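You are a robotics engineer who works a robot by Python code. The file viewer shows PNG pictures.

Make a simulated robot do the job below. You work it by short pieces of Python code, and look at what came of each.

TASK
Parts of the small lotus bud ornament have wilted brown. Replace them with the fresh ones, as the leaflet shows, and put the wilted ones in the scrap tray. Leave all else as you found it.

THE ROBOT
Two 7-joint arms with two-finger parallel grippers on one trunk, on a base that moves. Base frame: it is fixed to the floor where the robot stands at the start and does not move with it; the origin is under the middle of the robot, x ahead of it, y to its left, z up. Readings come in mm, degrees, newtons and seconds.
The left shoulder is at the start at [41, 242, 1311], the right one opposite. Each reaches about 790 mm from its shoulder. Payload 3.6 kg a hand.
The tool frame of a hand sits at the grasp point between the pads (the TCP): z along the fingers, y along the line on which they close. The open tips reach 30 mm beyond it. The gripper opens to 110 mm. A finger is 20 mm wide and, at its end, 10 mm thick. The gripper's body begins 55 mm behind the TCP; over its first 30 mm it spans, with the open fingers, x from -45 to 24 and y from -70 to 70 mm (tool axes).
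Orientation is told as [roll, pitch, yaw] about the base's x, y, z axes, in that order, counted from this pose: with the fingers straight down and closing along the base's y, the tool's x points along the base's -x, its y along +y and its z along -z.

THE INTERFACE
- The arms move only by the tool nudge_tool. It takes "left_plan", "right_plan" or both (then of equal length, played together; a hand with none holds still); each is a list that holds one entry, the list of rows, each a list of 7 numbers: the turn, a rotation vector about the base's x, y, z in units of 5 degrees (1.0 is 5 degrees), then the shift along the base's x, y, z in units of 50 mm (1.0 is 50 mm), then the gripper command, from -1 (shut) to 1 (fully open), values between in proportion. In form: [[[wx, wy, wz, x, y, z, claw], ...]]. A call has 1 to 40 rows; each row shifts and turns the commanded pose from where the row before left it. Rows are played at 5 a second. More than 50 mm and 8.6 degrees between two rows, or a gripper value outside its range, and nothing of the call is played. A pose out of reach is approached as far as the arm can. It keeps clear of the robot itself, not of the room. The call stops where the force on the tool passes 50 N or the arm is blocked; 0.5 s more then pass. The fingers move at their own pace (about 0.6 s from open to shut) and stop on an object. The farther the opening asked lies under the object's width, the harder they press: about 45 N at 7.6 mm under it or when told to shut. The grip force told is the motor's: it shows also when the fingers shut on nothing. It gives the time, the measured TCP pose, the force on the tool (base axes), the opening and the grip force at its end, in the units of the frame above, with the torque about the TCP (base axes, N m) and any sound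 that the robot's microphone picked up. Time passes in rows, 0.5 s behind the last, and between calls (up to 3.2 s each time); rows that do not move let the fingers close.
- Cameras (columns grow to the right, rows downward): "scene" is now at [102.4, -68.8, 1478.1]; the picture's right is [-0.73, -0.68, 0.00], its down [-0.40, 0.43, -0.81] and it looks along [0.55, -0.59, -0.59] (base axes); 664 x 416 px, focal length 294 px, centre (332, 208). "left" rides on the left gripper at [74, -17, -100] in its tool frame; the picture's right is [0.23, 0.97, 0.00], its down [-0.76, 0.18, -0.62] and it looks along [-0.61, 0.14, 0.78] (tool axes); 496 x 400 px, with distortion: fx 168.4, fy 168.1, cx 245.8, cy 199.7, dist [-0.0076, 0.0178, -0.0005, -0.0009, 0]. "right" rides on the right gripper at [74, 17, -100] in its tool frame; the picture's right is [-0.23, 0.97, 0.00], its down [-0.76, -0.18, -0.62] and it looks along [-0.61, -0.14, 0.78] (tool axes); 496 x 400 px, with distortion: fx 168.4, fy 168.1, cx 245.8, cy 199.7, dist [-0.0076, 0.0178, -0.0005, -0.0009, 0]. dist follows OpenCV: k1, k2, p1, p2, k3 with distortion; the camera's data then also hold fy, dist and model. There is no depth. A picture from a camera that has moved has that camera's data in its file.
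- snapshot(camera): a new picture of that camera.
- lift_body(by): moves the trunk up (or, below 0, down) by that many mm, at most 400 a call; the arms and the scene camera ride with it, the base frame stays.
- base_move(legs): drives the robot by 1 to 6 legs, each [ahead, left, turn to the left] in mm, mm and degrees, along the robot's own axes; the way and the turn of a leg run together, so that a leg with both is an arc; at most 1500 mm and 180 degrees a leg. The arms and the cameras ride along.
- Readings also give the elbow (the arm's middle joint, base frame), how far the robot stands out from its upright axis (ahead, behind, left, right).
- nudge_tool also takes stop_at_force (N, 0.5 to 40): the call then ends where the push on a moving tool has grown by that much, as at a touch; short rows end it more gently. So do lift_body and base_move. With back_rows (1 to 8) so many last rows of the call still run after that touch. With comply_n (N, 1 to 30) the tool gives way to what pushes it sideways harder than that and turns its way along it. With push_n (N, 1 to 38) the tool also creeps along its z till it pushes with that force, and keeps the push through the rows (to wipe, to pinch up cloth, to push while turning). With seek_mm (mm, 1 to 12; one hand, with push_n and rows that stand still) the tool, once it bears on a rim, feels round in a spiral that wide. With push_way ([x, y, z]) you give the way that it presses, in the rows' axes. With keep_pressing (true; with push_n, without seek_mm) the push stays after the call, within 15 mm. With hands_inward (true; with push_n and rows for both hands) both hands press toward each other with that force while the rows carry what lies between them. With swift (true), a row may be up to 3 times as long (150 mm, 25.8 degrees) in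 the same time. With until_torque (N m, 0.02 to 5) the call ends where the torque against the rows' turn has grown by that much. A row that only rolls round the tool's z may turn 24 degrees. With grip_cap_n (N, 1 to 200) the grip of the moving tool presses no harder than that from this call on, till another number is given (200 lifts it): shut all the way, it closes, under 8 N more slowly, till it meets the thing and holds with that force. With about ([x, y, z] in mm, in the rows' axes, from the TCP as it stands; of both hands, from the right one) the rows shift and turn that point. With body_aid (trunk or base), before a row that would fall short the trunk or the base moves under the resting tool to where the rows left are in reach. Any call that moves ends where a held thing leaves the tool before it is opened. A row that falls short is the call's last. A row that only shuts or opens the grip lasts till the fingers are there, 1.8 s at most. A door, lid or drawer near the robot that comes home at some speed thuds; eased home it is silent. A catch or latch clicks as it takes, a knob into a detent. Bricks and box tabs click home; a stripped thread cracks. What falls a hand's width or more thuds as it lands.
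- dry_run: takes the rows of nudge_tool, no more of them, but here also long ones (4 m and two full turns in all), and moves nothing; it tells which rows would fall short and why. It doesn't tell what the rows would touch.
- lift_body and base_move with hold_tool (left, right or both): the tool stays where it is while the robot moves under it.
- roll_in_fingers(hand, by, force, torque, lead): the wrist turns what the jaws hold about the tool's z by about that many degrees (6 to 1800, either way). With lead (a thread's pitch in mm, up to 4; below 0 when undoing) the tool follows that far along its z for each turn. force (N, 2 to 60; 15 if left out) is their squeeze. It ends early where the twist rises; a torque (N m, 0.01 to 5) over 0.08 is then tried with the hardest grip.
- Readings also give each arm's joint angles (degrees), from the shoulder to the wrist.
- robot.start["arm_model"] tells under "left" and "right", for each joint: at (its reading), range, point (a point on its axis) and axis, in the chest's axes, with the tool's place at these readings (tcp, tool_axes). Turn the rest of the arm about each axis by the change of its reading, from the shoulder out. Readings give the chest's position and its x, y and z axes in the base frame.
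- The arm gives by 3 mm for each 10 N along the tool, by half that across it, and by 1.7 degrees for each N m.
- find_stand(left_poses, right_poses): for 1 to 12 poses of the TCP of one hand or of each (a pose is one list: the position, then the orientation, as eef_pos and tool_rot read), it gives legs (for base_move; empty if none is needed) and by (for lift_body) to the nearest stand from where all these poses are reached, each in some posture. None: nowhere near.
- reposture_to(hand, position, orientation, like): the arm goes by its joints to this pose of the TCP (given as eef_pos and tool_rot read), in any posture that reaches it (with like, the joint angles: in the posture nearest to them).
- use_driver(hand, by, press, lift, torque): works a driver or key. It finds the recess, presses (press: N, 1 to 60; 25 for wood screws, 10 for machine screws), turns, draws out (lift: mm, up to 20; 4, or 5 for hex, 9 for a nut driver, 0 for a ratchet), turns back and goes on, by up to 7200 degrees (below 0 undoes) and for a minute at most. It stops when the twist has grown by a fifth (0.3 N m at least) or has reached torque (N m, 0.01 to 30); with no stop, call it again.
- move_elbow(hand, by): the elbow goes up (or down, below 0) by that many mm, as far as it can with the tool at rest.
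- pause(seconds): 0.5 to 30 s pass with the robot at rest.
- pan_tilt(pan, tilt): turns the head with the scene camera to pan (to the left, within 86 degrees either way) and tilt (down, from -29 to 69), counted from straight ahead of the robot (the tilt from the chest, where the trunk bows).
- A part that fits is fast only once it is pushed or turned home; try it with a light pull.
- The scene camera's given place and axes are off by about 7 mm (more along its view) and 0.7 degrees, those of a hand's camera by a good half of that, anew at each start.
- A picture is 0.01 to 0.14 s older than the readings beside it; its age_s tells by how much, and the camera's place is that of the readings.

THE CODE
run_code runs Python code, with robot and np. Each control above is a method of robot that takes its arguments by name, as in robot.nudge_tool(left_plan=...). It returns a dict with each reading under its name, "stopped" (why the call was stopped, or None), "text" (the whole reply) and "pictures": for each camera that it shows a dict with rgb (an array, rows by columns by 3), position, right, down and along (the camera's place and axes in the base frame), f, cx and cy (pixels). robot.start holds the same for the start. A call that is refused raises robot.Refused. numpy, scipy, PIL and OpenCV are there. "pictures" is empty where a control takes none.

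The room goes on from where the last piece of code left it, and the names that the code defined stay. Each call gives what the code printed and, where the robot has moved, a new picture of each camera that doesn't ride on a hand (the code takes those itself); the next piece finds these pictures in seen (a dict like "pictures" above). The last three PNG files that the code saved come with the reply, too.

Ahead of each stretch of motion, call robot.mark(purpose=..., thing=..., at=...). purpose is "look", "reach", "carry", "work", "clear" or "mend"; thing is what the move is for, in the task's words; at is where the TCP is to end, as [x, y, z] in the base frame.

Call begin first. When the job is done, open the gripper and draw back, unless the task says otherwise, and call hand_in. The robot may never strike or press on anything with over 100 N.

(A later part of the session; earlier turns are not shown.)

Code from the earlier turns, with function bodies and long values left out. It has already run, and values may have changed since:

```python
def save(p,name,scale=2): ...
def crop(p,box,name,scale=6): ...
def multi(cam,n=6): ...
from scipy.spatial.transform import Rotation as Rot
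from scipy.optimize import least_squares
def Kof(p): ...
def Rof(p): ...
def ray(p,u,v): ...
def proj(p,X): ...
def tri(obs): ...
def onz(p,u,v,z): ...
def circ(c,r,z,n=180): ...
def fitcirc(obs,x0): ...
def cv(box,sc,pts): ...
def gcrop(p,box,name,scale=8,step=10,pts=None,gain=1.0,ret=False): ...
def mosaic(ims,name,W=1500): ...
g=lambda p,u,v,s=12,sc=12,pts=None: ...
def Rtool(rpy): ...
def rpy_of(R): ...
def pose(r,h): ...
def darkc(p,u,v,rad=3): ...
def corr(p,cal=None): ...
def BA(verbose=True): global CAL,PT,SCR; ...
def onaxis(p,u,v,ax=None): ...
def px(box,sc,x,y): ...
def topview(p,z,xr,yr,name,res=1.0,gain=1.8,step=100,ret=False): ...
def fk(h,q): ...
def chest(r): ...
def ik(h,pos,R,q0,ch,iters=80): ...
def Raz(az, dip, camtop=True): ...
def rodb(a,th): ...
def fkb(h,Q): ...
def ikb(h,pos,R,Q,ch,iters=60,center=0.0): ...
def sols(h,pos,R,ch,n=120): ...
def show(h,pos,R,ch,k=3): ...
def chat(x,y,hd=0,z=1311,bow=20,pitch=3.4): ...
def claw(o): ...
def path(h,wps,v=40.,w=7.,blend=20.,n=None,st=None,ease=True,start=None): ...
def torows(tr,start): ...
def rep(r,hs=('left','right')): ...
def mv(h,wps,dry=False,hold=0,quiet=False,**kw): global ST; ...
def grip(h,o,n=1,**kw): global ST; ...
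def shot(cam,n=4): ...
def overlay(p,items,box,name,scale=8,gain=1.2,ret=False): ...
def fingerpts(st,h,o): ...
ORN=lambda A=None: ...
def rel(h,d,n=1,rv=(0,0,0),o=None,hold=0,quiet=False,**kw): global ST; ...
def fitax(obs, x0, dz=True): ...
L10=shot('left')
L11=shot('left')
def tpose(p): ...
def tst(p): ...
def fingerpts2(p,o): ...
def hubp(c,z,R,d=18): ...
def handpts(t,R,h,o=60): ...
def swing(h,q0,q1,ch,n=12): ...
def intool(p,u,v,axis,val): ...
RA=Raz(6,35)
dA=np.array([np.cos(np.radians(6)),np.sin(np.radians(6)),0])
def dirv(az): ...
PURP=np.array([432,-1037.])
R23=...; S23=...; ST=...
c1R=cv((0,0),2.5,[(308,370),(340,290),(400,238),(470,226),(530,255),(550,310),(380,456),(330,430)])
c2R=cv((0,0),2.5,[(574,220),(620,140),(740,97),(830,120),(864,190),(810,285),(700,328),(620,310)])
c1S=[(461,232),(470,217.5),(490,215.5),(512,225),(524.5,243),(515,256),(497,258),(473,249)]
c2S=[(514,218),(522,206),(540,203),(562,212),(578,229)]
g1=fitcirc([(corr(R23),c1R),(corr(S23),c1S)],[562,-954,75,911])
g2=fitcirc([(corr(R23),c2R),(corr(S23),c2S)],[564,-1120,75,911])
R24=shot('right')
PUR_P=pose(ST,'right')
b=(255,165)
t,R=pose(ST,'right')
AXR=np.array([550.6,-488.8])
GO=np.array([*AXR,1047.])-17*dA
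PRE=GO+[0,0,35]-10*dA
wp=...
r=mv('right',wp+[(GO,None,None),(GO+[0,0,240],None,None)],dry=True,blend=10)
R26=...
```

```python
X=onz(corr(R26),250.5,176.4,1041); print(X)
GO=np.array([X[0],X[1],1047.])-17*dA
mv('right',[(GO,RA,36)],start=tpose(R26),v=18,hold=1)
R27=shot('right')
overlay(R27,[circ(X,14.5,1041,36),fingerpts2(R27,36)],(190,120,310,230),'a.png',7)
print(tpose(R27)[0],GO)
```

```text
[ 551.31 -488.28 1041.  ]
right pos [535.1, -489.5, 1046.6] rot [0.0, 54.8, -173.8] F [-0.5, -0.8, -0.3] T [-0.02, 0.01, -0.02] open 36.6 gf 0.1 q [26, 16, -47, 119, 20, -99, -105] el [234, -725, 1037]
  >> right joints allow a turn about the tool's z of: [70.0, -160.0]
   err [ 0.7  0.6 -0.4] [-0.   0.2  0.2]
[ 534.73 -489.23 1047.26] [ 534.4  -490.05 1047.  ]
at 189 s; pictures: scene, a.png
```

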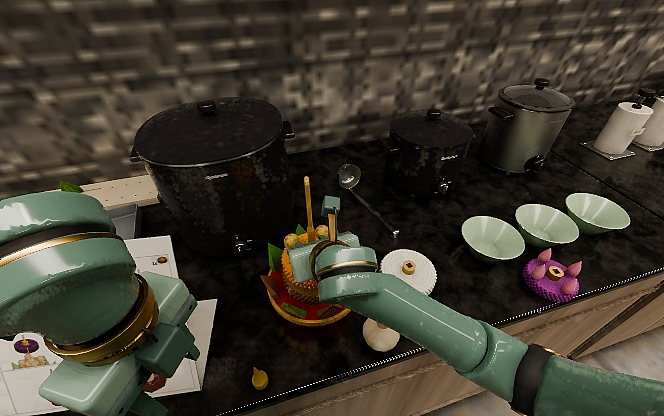

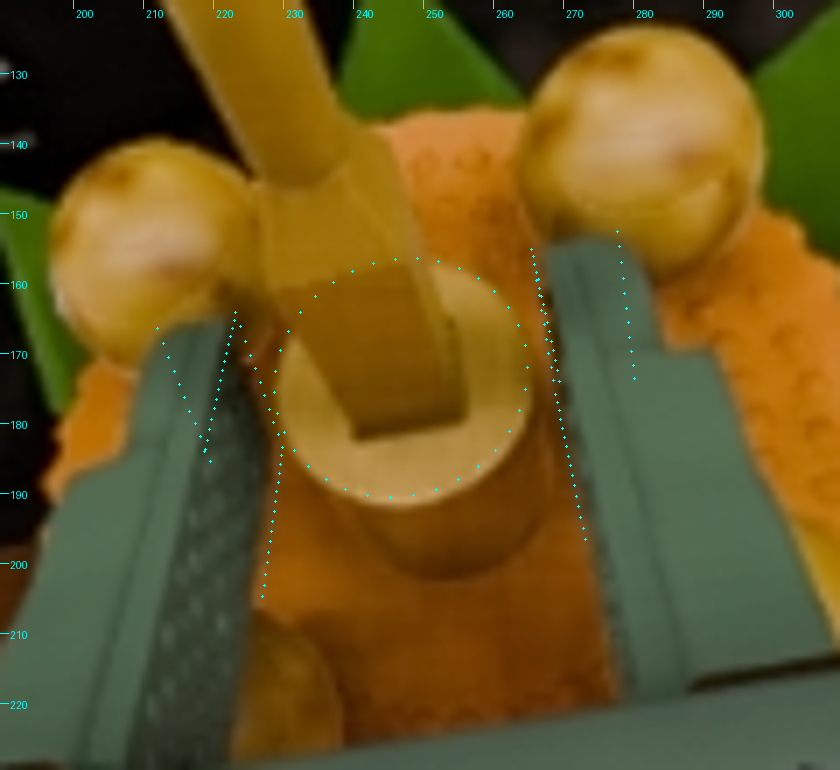

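```python
t,R=tpose(R27); X=onz(corr(R27),247.1,174,1041); off=R.T@(X-t); print(X,off)
rel('right',R[:,1]*off[1],o=0,hold=3)
R28=shot('right'); ORA_G=pose(ST,'right'); print(tpose(R28)[0])
robot.mark(purpose='carry',thing='orange tier',at=[430,-845,920])
r=rel('right',[0,0,20],n=2,stop_at_force=10,hold=2)
R29=shot('right')
mosaic([gcrop(R28,(190,120,310,230),None,6,ret=True,gain=1.3),gcrop(R29,(190,120,310,230),None,6,ret=True,gain=1.3)],'a.png')
```

```text
[ 550.44 -488.79 1041.  ] [ 3.94  1.24 16.41]
right pos [535.0, -490.1, 1046.6] rot [0.1, 54.9, -173.8] F [0.3, -0.5, 1.6] T [0.02, -0.05, -0.01] open 28.6 gf 44.8 q [26, 16, -47, 119, 20, -98, -105] el [235, -726, 1036]
  >> right joints allow a turn about the tool's z of: [70.0, -160.0]
[ 535.41 -489.23 1047.64]
right pos [535.1, -491.9, 1066.2] rot [-0.3, 54.6, -174.2] F [-0.5, 1.5, -1.9] T [0.15, 0.06, 0.03] open 28.6 gf 44.9 q [27, 15, -45, 121, 24, -103, -106] el [239, -718, 1040]
  >> right joints allow a turn about the tool's z of: [70.0, -160.0]
at 191 s; pictures: scene, a.png
```

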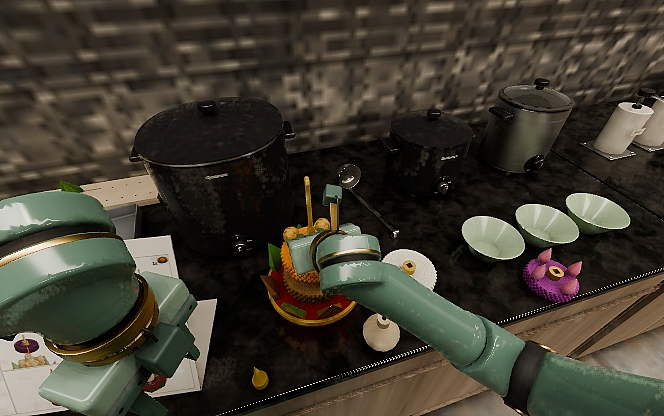

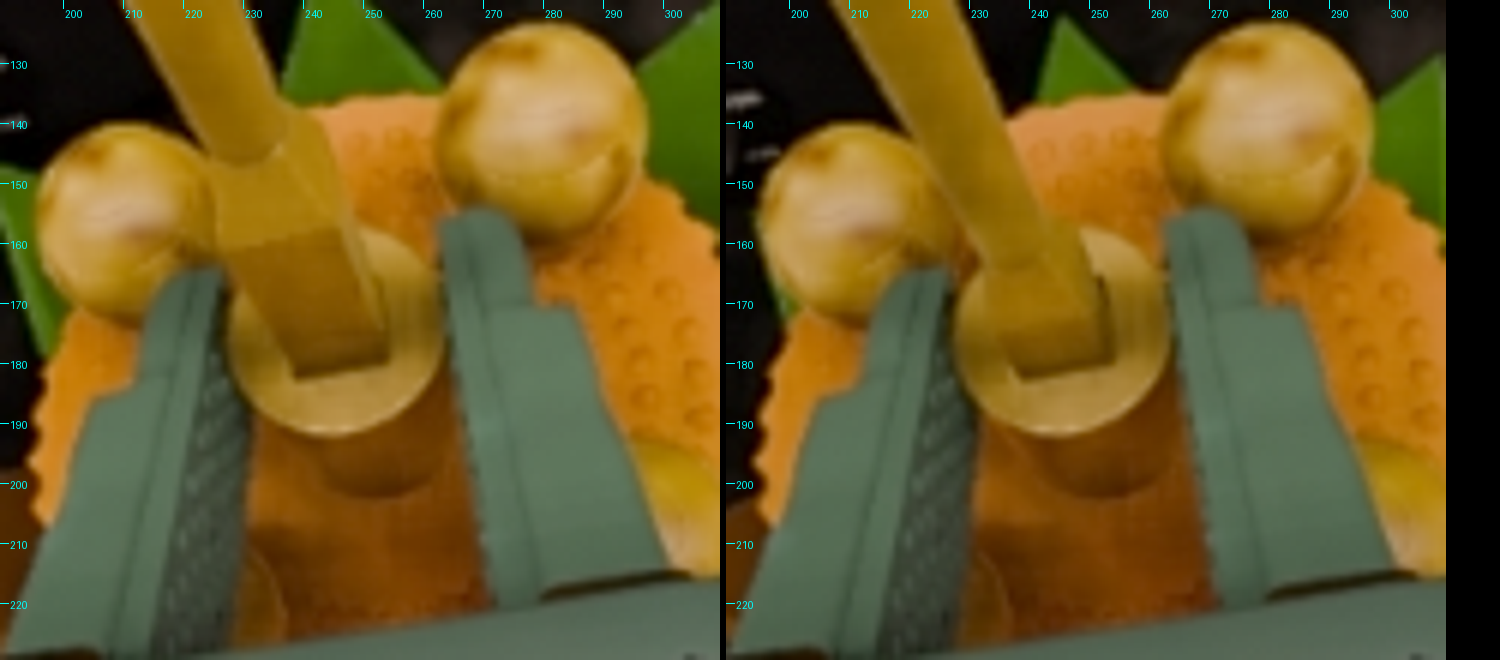

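```python
t,R=pose(ST,'right'); ORAP=np.array([436,-858.]); TP=np.array([*ORAP,938])-16*dirv(0)
tr1,s0=path('right',[(t+[0,0.7,10],None,None),(t+[0,0.7,205],None,None)],v=24,ease=False,blend=0)
tr2,_=path('right',[(t+[0,0.7,222],None,None),([520,-640,1285],None,None),([470,-820,1150],Raz(0,35),None),(TP+[0,0,90],None,None),(TP,None,None)],start=tr1[-1][:2],blend=12)
rows_=torows(tr1+tr2,s0); d=robot.dry_run(right_plan=[rows_])['text']; print(len(rows_),d)
if 'every row' in d:
    r=robot.nudge_tool(right_plan=[rows_]); ST=r; rep(r,('right',))
    if not r['stopped']:
        r=rel('right',[0,0,-26],n=10,stop_at_force=4,hold=2)
    R30=shot('right');S30=shot('scene');L30=shot('left'); ORA_P=pose(ST,'right'); print(tpose(R30)[0])
    save(R30,'a.png',2.5); gcrop(S30,(255,165,375,335),'b.png',6,gain=1.3)
```

```text
27 every row is in reach
right pos [420.0, -856.8, 938.1] rot [0.6, 55.4, -179.2] F [-0.3, 0.4, -1.4] T [-0.02, 0.01, -0.02] open 28.6 gf 44.9 q [25, 87, -80, 115, -32, -42, -44] el [119, -968, 1273]
  >> right joints allow a turn about the tool's z of: [210.0, -130.0]
STOPPED: stopped in row 8 (right hand): the force on the tool changed by as much as was asked; the commanded pose now lies on the row's line, as far along as the tool got
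right pos [419.0, -858.5, 922.2] rot [0.6, 55.4, -179.2] F [0.0, 0.4, -0.8] T [0.0, 0.04, 0.01] open 28.6 gf 44.6 q [24, 84, -80, 112, -34, -42, -42] el [121, -966, 1261]
  >> right joints allow a turn about the tool's z of: [220.0, -130.0]
  >> stopped in row 8 (right hand): the force on the tool changed by as much as was asked; the commanded pose now lies on the row's line, as far along as the tool got
[ 418.31 -857.44  923.16]
at 200 s; pictures: scene, a.png, b.png
```

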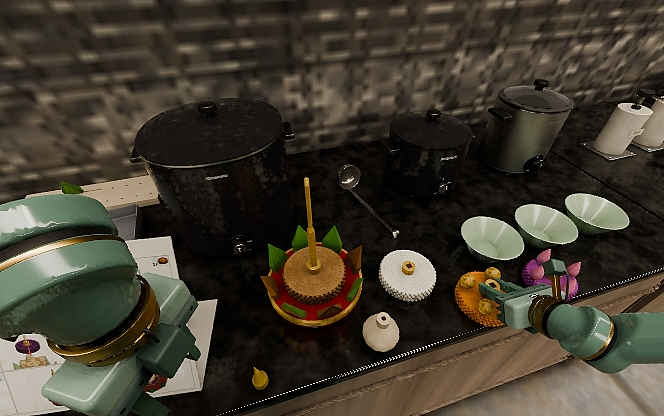

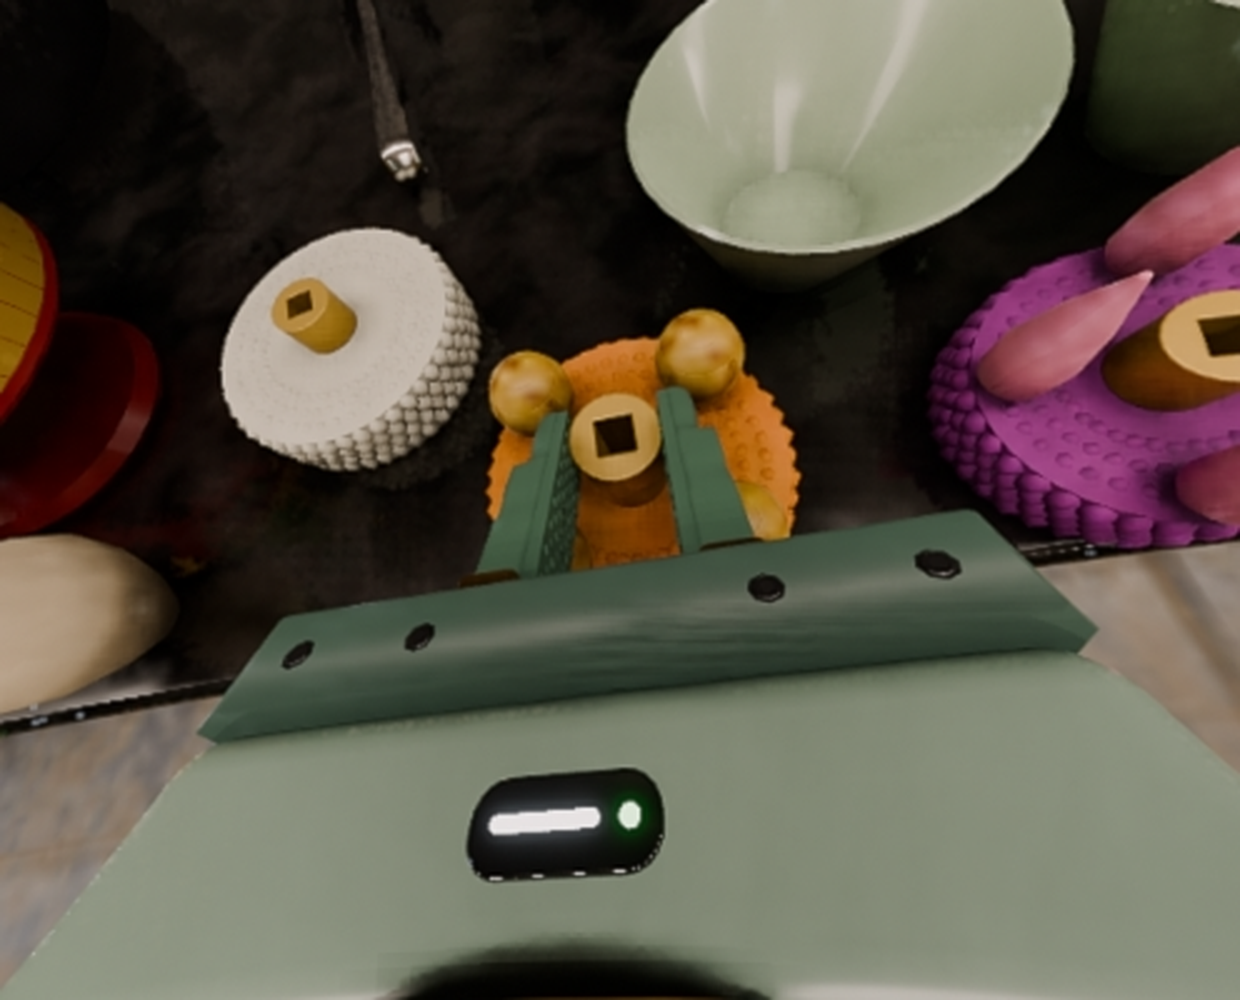

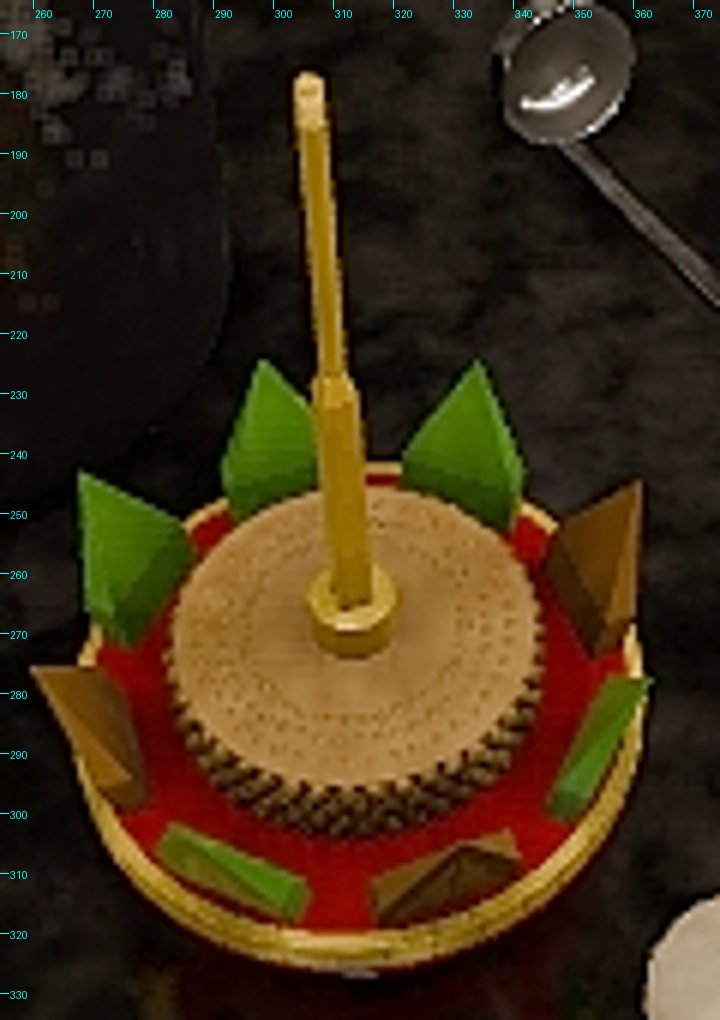

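```python
gcrop(L10,(180,25,315,130),'a.png',10,5,gain=1.4)
gcrop(L11,(180,25,315,130),'b.png',10,5,gain=1.4)
gcrop(L30,(310,115,496,260),'c.png',8,10,gain=1.4)
```

```text
at 200 s; pictures: a.png, b.png, c.png
```

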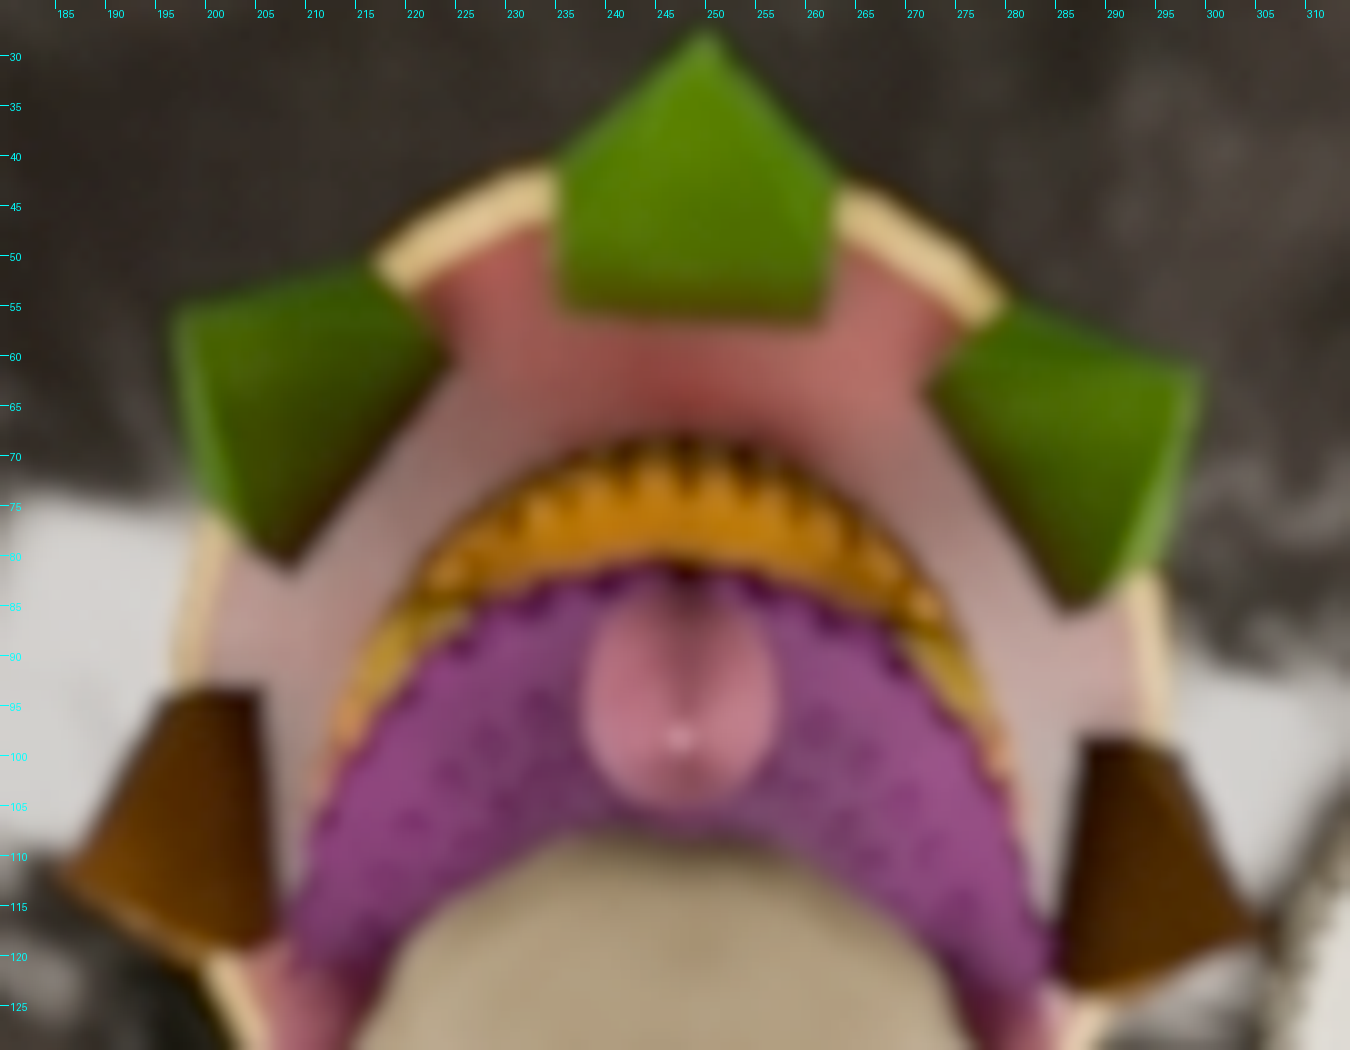

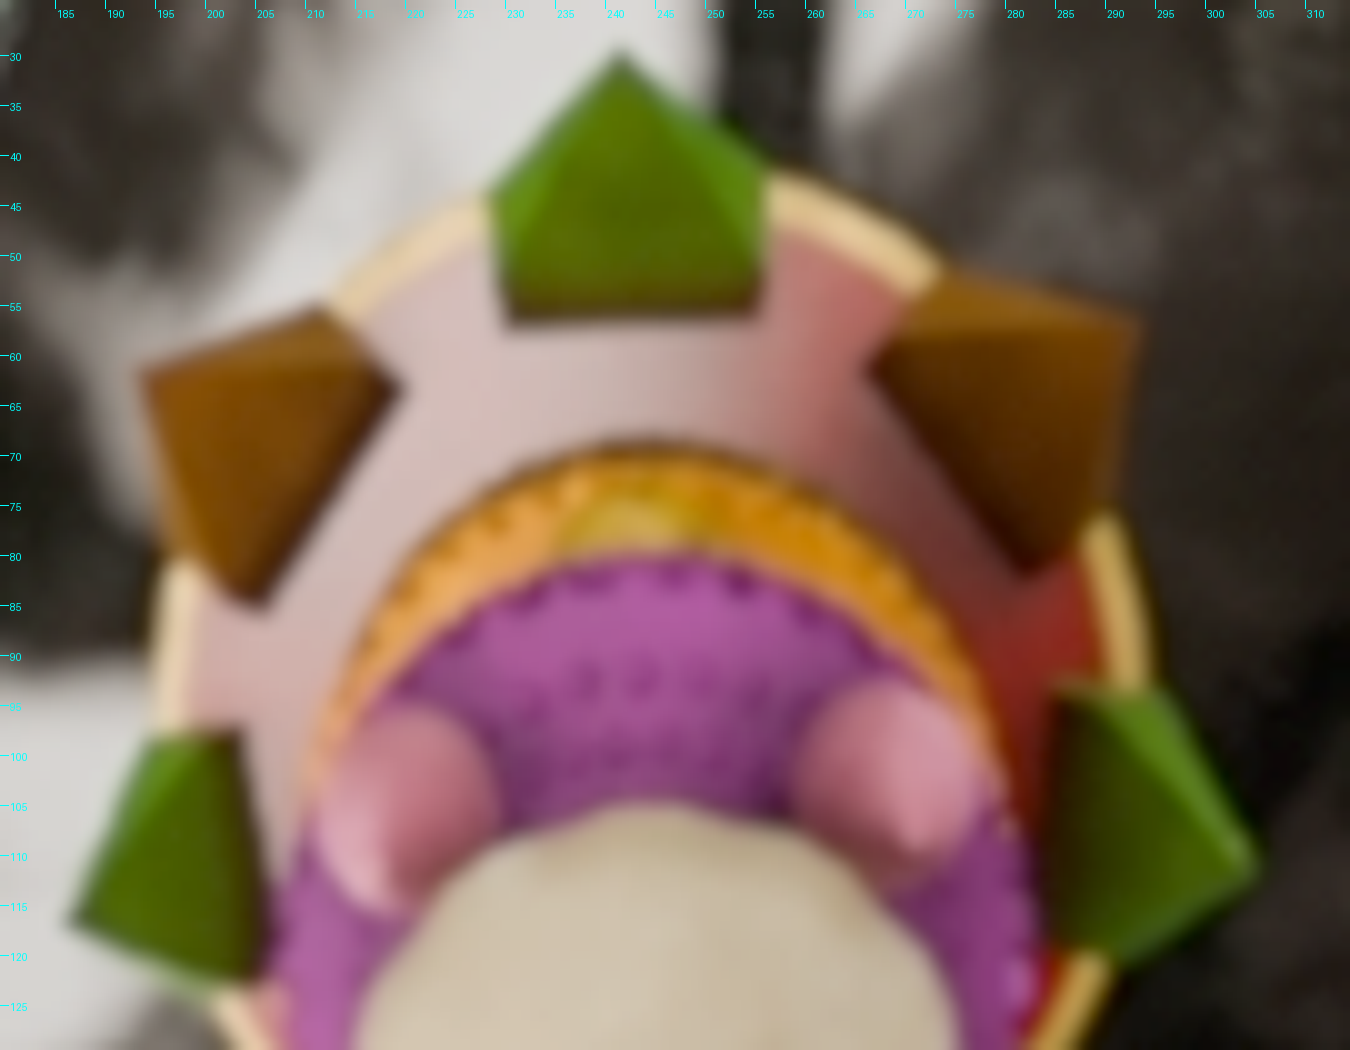

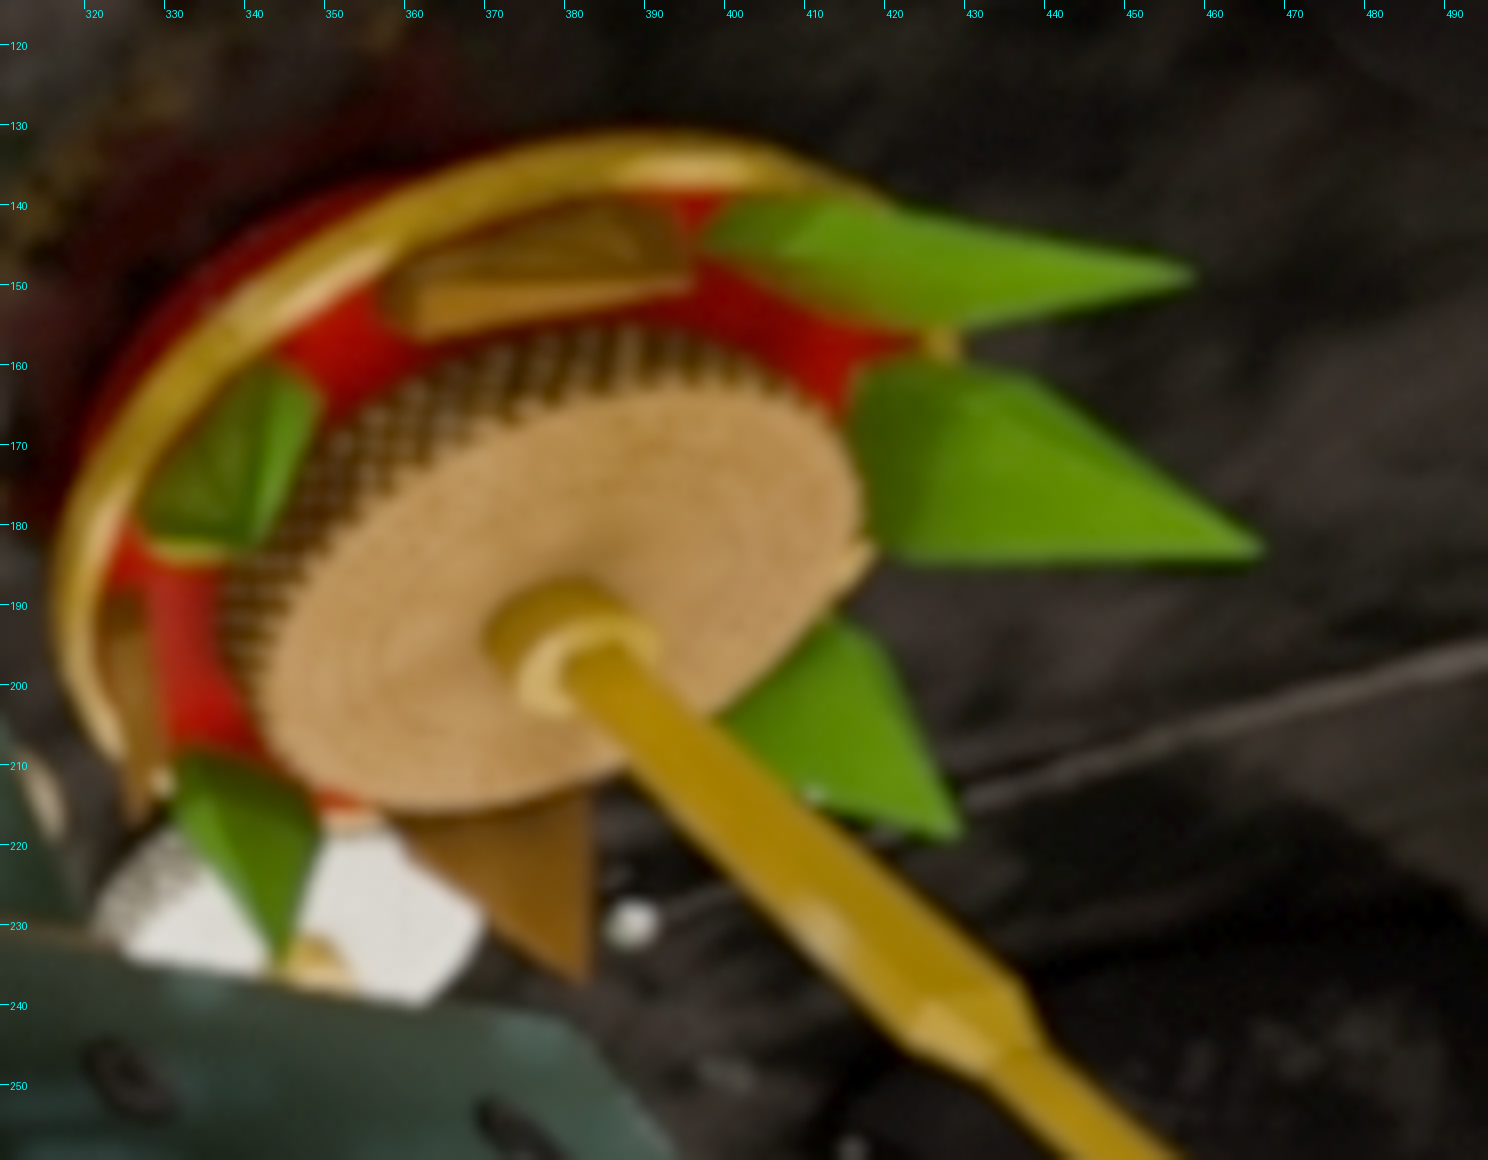

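```python
LO=[(L10,0,'tip',250,27),(L10,0,'bi+',235.5,56),(L10,0,'bi-',262,57.3),(L10,0,'so+',234.3,41.3),(L10,0,'so-',263.3,42.7),
(L10,1,'tip',196.3,55.3),(L10,1,'bi-',225.2,60.3),(L10,1,'bi+',208.6,82.3),(L10,7,'tip',299.7,61),(L10,7,'bi+',271.3,63.8),(L10,7,'bi-',286.3,86.5),
(L10,2,'tip',185,112.5),(L10,2,'bi-',205.7,93.2),(L10,6,'tip',306,117.5),(L10,6,'bi+',287.3,98),
(L11,3,'tip',241.5,29),(L11,3,'bi+',230,57.8),(L11,3,'bi-',255.3,56.5),(L11,3,'so+',227.7,44),(L11,3,'so-',256.3,41.5),
(L11,2,'tip',293.8,56.3),(L11,2,'bi+',266,61.5),(L11,2,'bi-',282.3,82.5),(L11,2,'si+',269,58),(L11,2,'so+',274,50.8),
(L11,4,'tip',193,61.5),(L11,4,'bi-',220,63.3),(L11,4,'bi+',205.3,85.7),(L11,4,'so-',211.5,54.8),(L11,4,'si-',217,61),
(L11,1,'tip',305.5,111),(L11,1,'bi+',285,93),(L11,5,'tip',186,117),(L11,5,'bi-',203.7,97.5),
(L30,1,'tip',459,148.8),(L30,0,'tip',468,183),(L30,7,'tip',430,219.2),(L30,6,'tip',382.8,238),(L30,2,'tip',396.3,150.5),(L30,2,'so+',361.5,150.7),(L30,2,'si+',362,157.3),
(S30,1,'tip',267.5,243),(S30,0,'tip',298,224.3),(S30,7,'tip',334,224.3),(S30,6,'tip',361.3,244.3),(S30,2,'tip',259.5,275.5),(S30,4,'tip',331,304.7),
(S30,3,'si+',305,310.7),(S30,3,'so+',304,317),(S30,3,'si-',283.5,301.5),(S30,3,'so-',280.7,307),
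(R26,0,'tip',246.5,122.5),(R26,7,'tip',305,128.5),(R26,1,'tip',198.3,152.2),(R26,2,'tip',179.3,205.5)]
def leafloc(x,n):
    s=1 if n[-1]=='+' else -1
    return {'ti':[x[3],0,x[4]],'bi':[x[5],s*x[6],x[7]],'si':[x[8],s*x[9],x[10]],'so':[x[11],s*x[12],x[13]]}[n[:2]]
def Rz(a): return Rot.from_euler('z',a,degrees=True).as_matrix()
def fl(x): return np.concatenate([proj(corr(p),np.array([x[0],x[1],0])+Rz(x[2]+45*k)@leafloc(x,n))[0]-[u,v] for p,k,n,u,v in LO]+[[(x[7]-927)/1.]])
s=least_squares(fl,[550,-489,6,110,989,82,21,927,84,23,945,95,23,945],loss='soft_l1'); LF=s.x; print(LF.round(1)); print(np.abs(s.fun).mean(),np.abs(s.fun).max())
print([ (o[1],o[2],e.round(1).tolist()) for o,e in zip(LO,s.fun[:-1].reshape(-1,2)) if np.abs(e).max()>1.1])
```

```text
[ 550.7 -489.6    6.   109.8  989.    82.2   23.2  927.2   86.9   23.7  944.2   99.    23.9  942. ]
0.36108959107126576 2.19744512899382
[(3, 'so+', [-2.2, -0.6])]
at 200 s; pictures: none, as the robot has not moved
```

```python
BC=np.array([550.7,-489.6]); BPHI=6.0; LEAN=18.
def leafframe(k):
    a=BPHI+45*k; er=dirv(a); et=dirv(a+90); l=np.radians(LEAN)
    ax=er*np.sin(l)+np.array([0,0,np.cos(l)]); n=er*np.cos(l)-np.array([0,0,np.sin(l)])
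    return np.array([*BC,943.])+93*er,n,et,ax   # shoulder centre
def topgrasp(k,side,depth=7):
    c,n,et,ax=leafframe(k); z=-ax; x=side*et
    return c+(30-depth)*ax,np.stack([x,np.cross(z,x),z],1)
CH=chest(ST)
for h,ks in (('right',(2,4,6)),('left',(2,6))):
  for side in (1,-1):
    for k in ks:
        print(side,k,end=' '); show(h,*topgrasp(k,side),CH,4)
c,n,et,ax=leafframe(4)
for dip in (22,30,38):
    R=Raz(6,dip); show('left',c-9*ax-20*R[:,2],R,CH,3)
```

```text
1 2 right [ 540. -390.  965.] m11 [72, -12, -90, 48, 100, -117, 95] el[376, -567, 1205] | m9 [83, -14, -113, 48, -125, 101, -152] el[386, -558, 1249] | m1 [50, -22, -38, 48, 126, 138, 161] el[318, -524, 1137]
1 4 right [ 451. -500.  965.] m29 [46, 27, -70, 115, 72, -116, 16] el[301, -778, 1107] | m27 [18, 7, -36, 115, 134, 137, 71] el[199, -679, 1017] | m8 [80, 28, -108, 115, -156, 87, 156] el[375, -781, 1236] | m3 [110, 6, -144, 115, -136, 49, -165] el[403, -677, 1379]
1 6 right [ 561. -589.  965.] m55 [74, 37, -91, 79, -109, 76, 12] el[350, -822, 1225] | m54 [53, 31, -54, 79, 102, -102, -118] el[321, -799, 1143] | m17 [36, -1, -1, 79, 141, 147, -56] el[289, -655, 1065]
-1 2 right [ 540. -390.  965.] m11 [72, -12, -89, 48, 100, -117, -85] el[376, -567, 1204] | m10 [81, -13, -109, 48, -130, 103, 27] el[385, -561, 1242] | m4 [54, -19, -47, 48, 140, 137, -13] el[331, -538, 1144]
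-1 4 right [ 451. -500.  965.] m28 [19, 8, -37, 115, 135, 136, -107] el[202, -683, 1018] | m19 [79, 28, -107, 115, 75, -88, -153] el[375, -781, 1235] | m17 [92, 23, -122, 115, -147, 74, -11] el[394, -757, 1291] | m13 [9, -10, -23, 115, 37, -134, 151] el[152, -594, 1011]
-1 6 right [ 561. -589.  965.] m57 [59, 34, -65, 79, 105, -94, 60] el[330, -812, 1168] | m17 [36, -1, 0, 79, 139, 147, 123] el[289, -652, 1065] | m6 [83, 36, -105, 79, -97, 67, -166] el[361, -818, 1257] | m1 [47, 26, -43, 79, -155, 112, 171] el[311, -780, 1118]
1 2 left [ 540. -390.  965.] m43 [71, 20, -88, 81, 99, -76, 87] el[376, -95, 1199] | m41 [80, 20, -102, 81, -111, 65, -131] el[390, -98, 1237] | m6 [32, -17, -9, 81, 138, 134, 154] el[263, -269, 1065]
1 6 left [ 561. -589.  965.] 
-1 2 left [ 540. -390.  965.] m43 [75, 20, -94, 81, -118, 72, 47] el[382, -95, 1215] | m43 [68, 20, -83, 81, 97, -80, -92] el[371, -96, 1187] | m11 [33, -12, -15, 81, 146, 132, -19] el[270, -247, 1062]
-1 6 left [ 561. -589.  965.] 
left [ 443. -501.  942.] m18 [31, -5, -88, 84, -3, -114, -51] el[241, -233, 1041] | m18 [26, -5, -82, 84, 99, 108, 53] el[218, -235, 1030]
left [ 444. -501.  944.] m19 [38, -4, -90, 87, 15, -120, -47] el[270, -229, 1057] | m18 [28, -5, -81, 87, 107, 112, 47] el[230, -233, 1035]
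left [ 445. -501.  947.] m19 [41, -4, -89, 90, 27, -121, -47] el[285, -227, 1068] | m18 [30, -5, -78, 90, 115, 115, 43] el[241, -233, 1041]
at 200 s; pictures: none, as the robot has not moved
```

```python
t,R=pose(ST,'right'); RW=topgrasp(4,1)[1]
robot.mark(purpose='clear',thing='orange tier',at=[385,-810,1060])
grip('right',38)
R31=shot('right')
wp=[(t+[-4,0,30],None,None),(t+[-15,5,75],None,None),([385,-810,1060],RW,30)]
r=mv('right',wp,dry=True)
if 'every row' in r['text']: mv('right',wp,blend=10)
CH=chest(ST); qL=np.array(ST['left_joint angles'])
for p0 in ([400,-280,1350],[440,-330,1350]):
    Q,e,_=ikb('left',p0,Raz(-150,80,False),[qL],CH); print(Q.round(),e)
    WL=([520,-400,1360],Raz(-30,38))
    Q1,e,_=ikb('left',*WL,[[100,15,-80,105,77,-99,-80]],CH,center=.05); print(Q1.round(),e)
    swing('left',Q[0],Q1[0],CH,9)
```

```text
right pos [419.1, -858.3, 922.0] rot [0.6, 55.4, -179.2] F [-0.7, 0.5, -0.6] T [0.0, 0.0, -0.02] open 37.5 gf 0.1 q [24, 84, -80, 112, -34, -42, -42] el [126, -968, 1259]
  >> right joints allow a turn about the tool's z of: [220.0, -130.0]
17 rows: every row is in reach
right pos [385.7, -809.7, 1060.8] rot [-17.9, -0.4, 96.3] F [0.4, 0.6, -1.0] T [0.01, -0.01, 0.02] open 30.6 gf 0.0 q [34, 98, -51, 134, 87, -66, -32] el [102, -971, 1336]
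  >> right joints allow a turn about the tool's z of: [200.0, -140.0]
   err [0.7 0.3 0.8] [0.4 0.1 0.3]
[[121.  37. -82. 105. -99. 131.  59.]] [0.]
[[105.  28. -71. 116.  95. -96. -92.]] [0.]
  tcp [ 400. -280. 1350.] dir [-0.15 -0.09 -0.98] el [ 329.  -10. 1440.] minz 1319.0 maxx 491.0 dAX 187.0
  tcp [ 380. -352. 1362.] dir [-0.24 -0.41 -0.88] el [ 335.  -15. 1434.] minz 1316.0 maxx 503.0 dAX 166.0
  tcp [ 354. -420. 1408.] dir [-0.35 -0.72 -0.59] el [ 342.  -20. 1427.] minz 1357.0 maxx 486.0 dAX 125.0
  tcp [ 352. -466. 1478.] dir [-0.35 -0.92 -0.18] el [ 348.  -25. 1421.] minz 1406.0 maxx 479.0 dAX 112.0
  tcp [ 388. -485. 1537.] dir [-0.13 -0.98  0.17] el [ 354.  -31. 1413.] minz 1438.0 maxx 490.0 dAX 104.0
  tcp [ 452. -483. 1551.] dir [ 0.24 -0.93  0.29] el [ 360.  -36. 1406.] minz 1444.0 maxx 507.0 dAX 60.0
  tcp [ 511. -468. 1511.] dir [ 0.57 -0.81  0.11] el [ 365.  -41. 1398.] minz 1419.0 maxx 558.0 dAX 7.0
  tcp [ 535. -440. 1435.] dir [ 0.73 -0.63 -0.26] el [ 370.  -47. 1390.] minz 1377.0 maxx 581.0 dAX 8.0
  tcp [ 520. -400. 1360.] dir [ 0.68 -0.39 -0.62] el [ 375.  -52. 1382.] minz 1334.0 maxx 566.0 dAX 47.0
[[ 121.   26.  -85.   93. -100.  129.   57.]] [0.]
[[105.  28. -71. 116.  95. -96. -92.]] [0.]
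  tcp [ 440. -330. 1350.] dir [-0.15 -0.09 -0.98] el [ 354.  -63. 1450.] minz 1319.0 maxx 531.0 dAX 125.0
  tcp [ 416. -399. 1362.] dir [-0.23 -0.43 -0.87] el [ 357.  -61. 1441.] minz 1316.0 maxx 538.0 dAX 112.0
  tcp [ 388. -462. 1409.] dir [-0.33 -0.74 -0.58] el [ 361.  -60. 1433.] minz 1358.0 maxx 518.0 dAX 75.0
  tcp [ 383. -501. 1478.] dir [-0.31 -0.93 -0.17] el [ 364.  -59. 1425.] minz 1406.0 maxx 507.0 dAX 69.0
  tcp [ 415. -512. 1536.] dir [-0.09 -0.98  0.17] el [ 366.  -58. 1416.] minz 1437.0 maxx 512.0 dAX 71.0
  tcp [ 473. -502. 1549.] dir [ 0.27 -0.92  0.28] el [ 369.  -56. 1408.] minz 1442.0 maxx 523.0 dAX 51.0
  tcp [ 523. -480. 1508.] dir [ 0.59 -0.8   0.1 ] el [ 371.  -55. 1399.] minz 1417.0 maxx 571.0 dAX 11.0
  tcp [ 540. -446. 1433.] dir [ 0.73 -0.63 -0.26] el [ 373.  -54. 1391.] minz 1376.0 maxx 586.0 dAX 3.0
  tcp [ 520. -400. 1360.] dir [ 0.68 -0.39 -0.62] el [ 375.  -52. 1382.] minz 1334.0 maxx 566.0 dAX 47.0
at 205 s; pictures: scene
```

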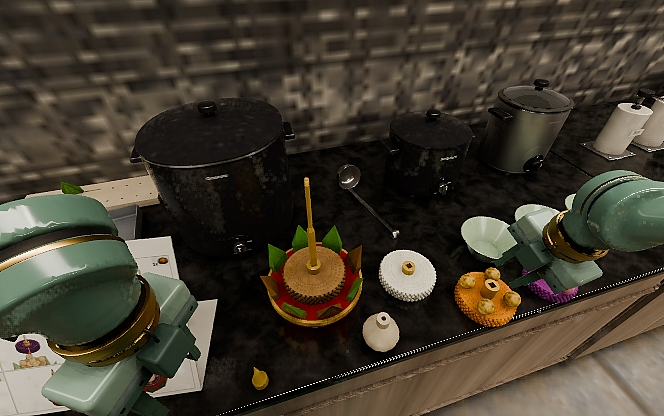

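```python
RT=Raz(-25,37); dT=dirv(-25)
robot.mark(purpose='reach',thing='wilted brown tier',at=[536,-483,986])
mv('left',[([390,-280,1300],Raz(-145,82,False),42)])
WL=([505,-410,1300],RT)
Q1,e,_=ikb('left',*WL,[[95,18,-80,112,77,-97,-85]],chest(ST),center=.02); print(Q1.round(),e)
try:
    r=robot.reposture_to(hand='left',position=WL[0],orientation=rpy_of(WL[1]).tolist(),like=Q1[0].tolist()); ST=r; rep(r,('left',)); print(r['time'])
except robot.Refused as ex: print('refused',ex)
GT=np.array([*BC,985.8])-16*dT; PRE=GT+[0,0,35]-12*dT
wpT=[(GT+[0,0,200]-45*dT,RT,42),(GT+[0,0,70]-30*dT,None,None),(PRE,None,40)]
mv('left',wpT+[(GT,None,None),(GT+[0,0,285],None,None)],dry=True,blend=10)
```

```text
left pos [389.2, -277.2, 1302.2] rot [-0.1, -8.2, -144.9] F [-0.1, -0.5, -0.1] T [0.0, 0.0, 0.02] open 42.1 gf 0.1 q [114, 40, -80, 115, -101, 125, 72] el [336, 2, 1408]
  >> left joints allow a turn about the tool's z of: [240.0, -100.0]
   err [-0.8  2.8  2.2] [-0.   0.2  0.1]
[[ 100.   26.  -76.  123.   86. -102.  -77.]] [0.]
left pos [505.0, -410.0, 1299.9] rot [0.1, 53.2, 155.0] F [0.8, 0.1, -0.6] T [0.04, 0.03, 0.03] open 42.1 gf 0.0 q [101, 26, -77, 124, 85, -100, -76] el [384, -60, 1356]
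211.5
17 rows: every row is in reach
at 212 s; pictures: scene
```

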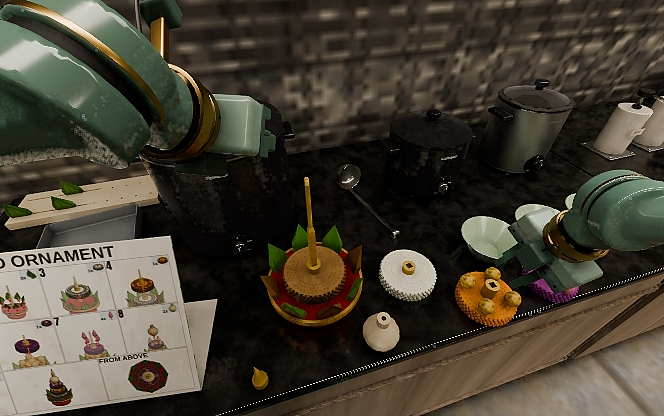

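```python
RT=Raz(-16.5,41); dT=dirv(-16.5); GT=np.array([*BC,986.])-15*dT; PRE=GT+[0,0,32]-10*dT
wpT=[(GT+[0,0,200]-45*dT,RT,42),(GT+[0,0,75]-28*dT,None,None),(PRE,None,40)]
r=mv('left',wpT+[(GT,None,None),(GT+[0,0,285],None,None)],dry=True,blend=10)
if 'every row' in r['text']:
    mv('left',wpT,blend=10,hold=1)
    L32=shot('left');R32=shot('right');S32=shot('scene')
    print(tpose(L32)[0],PRE)
    overlay(L32,[circ(BC,14.7,975.5,36),circ(BC,14.7,954,36),fingerpts2(L32,40)],(170,90,330,230),'a.png',6)
    save(R32,'b.png',2.5)
```

```text
18 rows: every row is in reach
left pos [527.1, -482.8, 1016.5] rot [-0.5, 48.7, 163.0] F [-0.6, 0.1, 0.5] T [0.01, 0.01, 0.01] open 40.5 gf 0.1 q [77, 7, -104, 100, 46, -88, -61] el [396, -166, 1218]
  >> left joints allow a turn about the tool's z of: [150.0, -200.0]
   err [ 0.4 -0.3 -1.5] [ 0.4  0.2 -0.1]
[ 524.76 -485.05 1016.95] [ 526.73 -482.5  1018.  ]
at 214 s; pictures: scene, a.png, b.png
```

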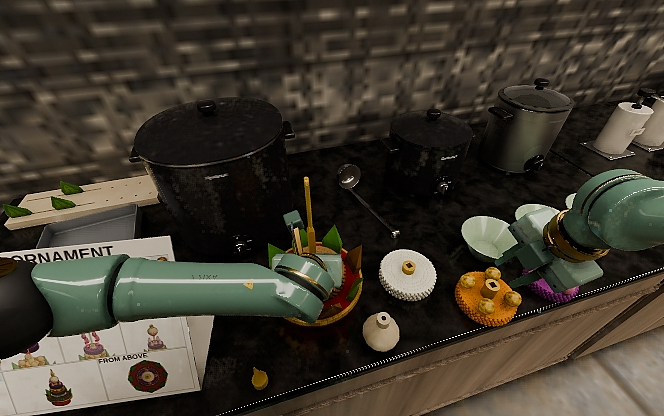

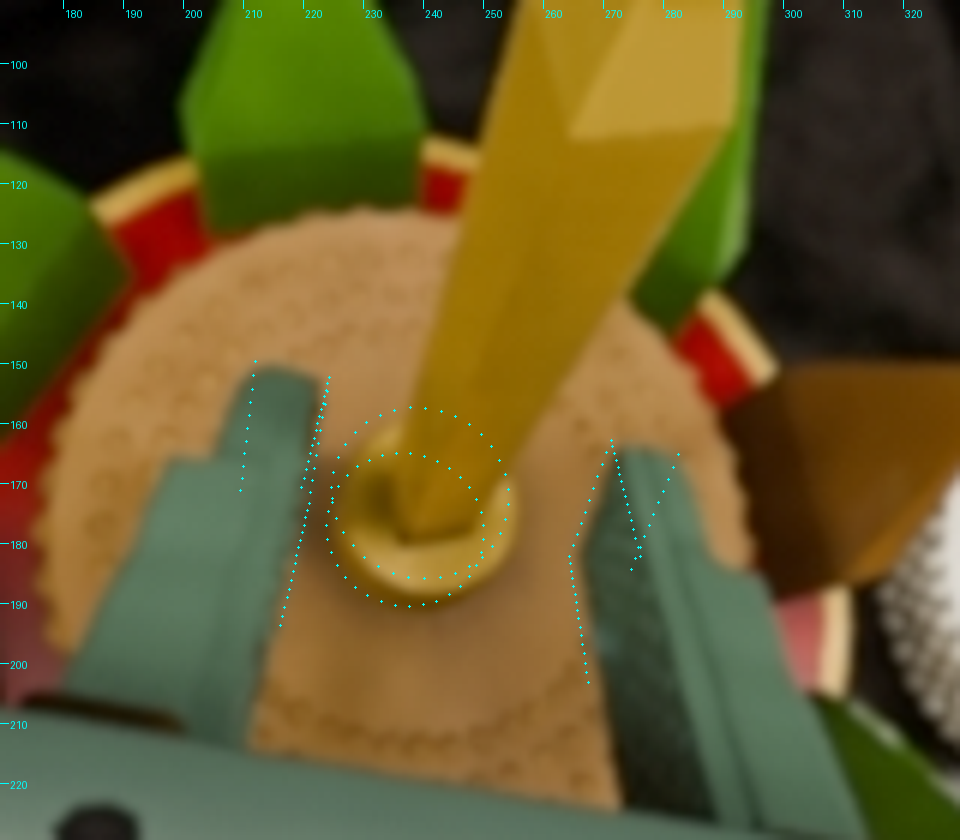

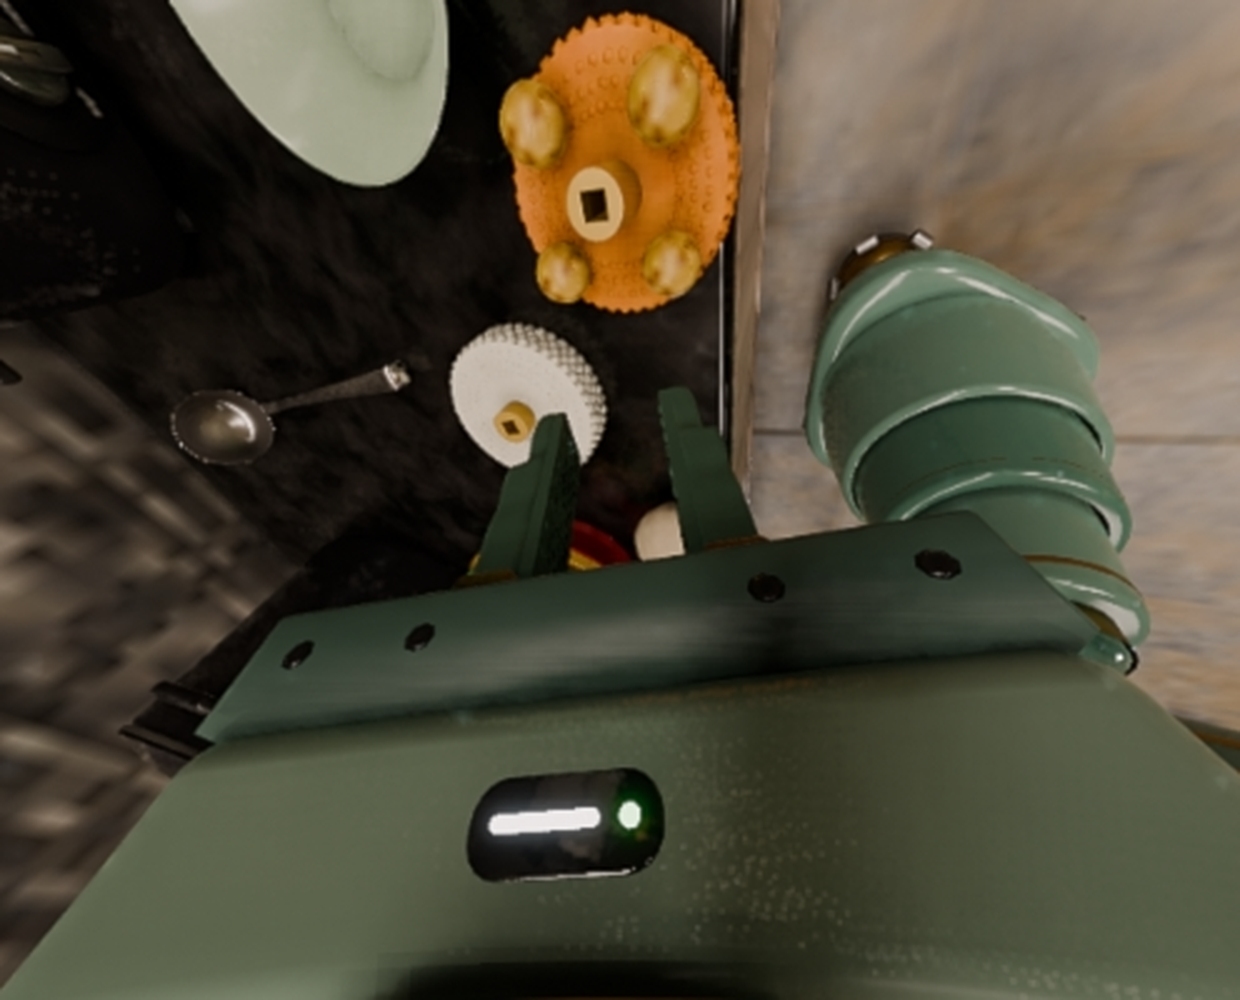

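```python
X=onz(corr(L32),240.6,173.2,975.5); print(X)
GT=np.array([X[0],X[1],985.5])-15*dT
mv('left',[(GT,RT,37)],start=tpose(L32),v=16,hold=1)
L33=shot('left')
overlay(L33,[circ(X,14.7,975.5,36),fingerpts2(L33,37)],(190,120,310,230),'a.png',7)
```

```text
[ 548.93 -490.25  975.5 ]
left pos [535.2, -484.2, 986.6] rot [0.3, 49.2, 164.0] F [0.5, 0.1, -0.3] T [0.0, -0.01, 0.03] open 37.6 gf 0.0 q [74, 6, -106, 95, 41, -83, -61] el [390, -169, 1202]
  >> left joints allow a turn about the tool's z of: [150.0, -190.0]
   err [0.6 1.8 1.1] [-0.2 -0.1  0.3]
at 215 s; pictures: scene, a.png
```

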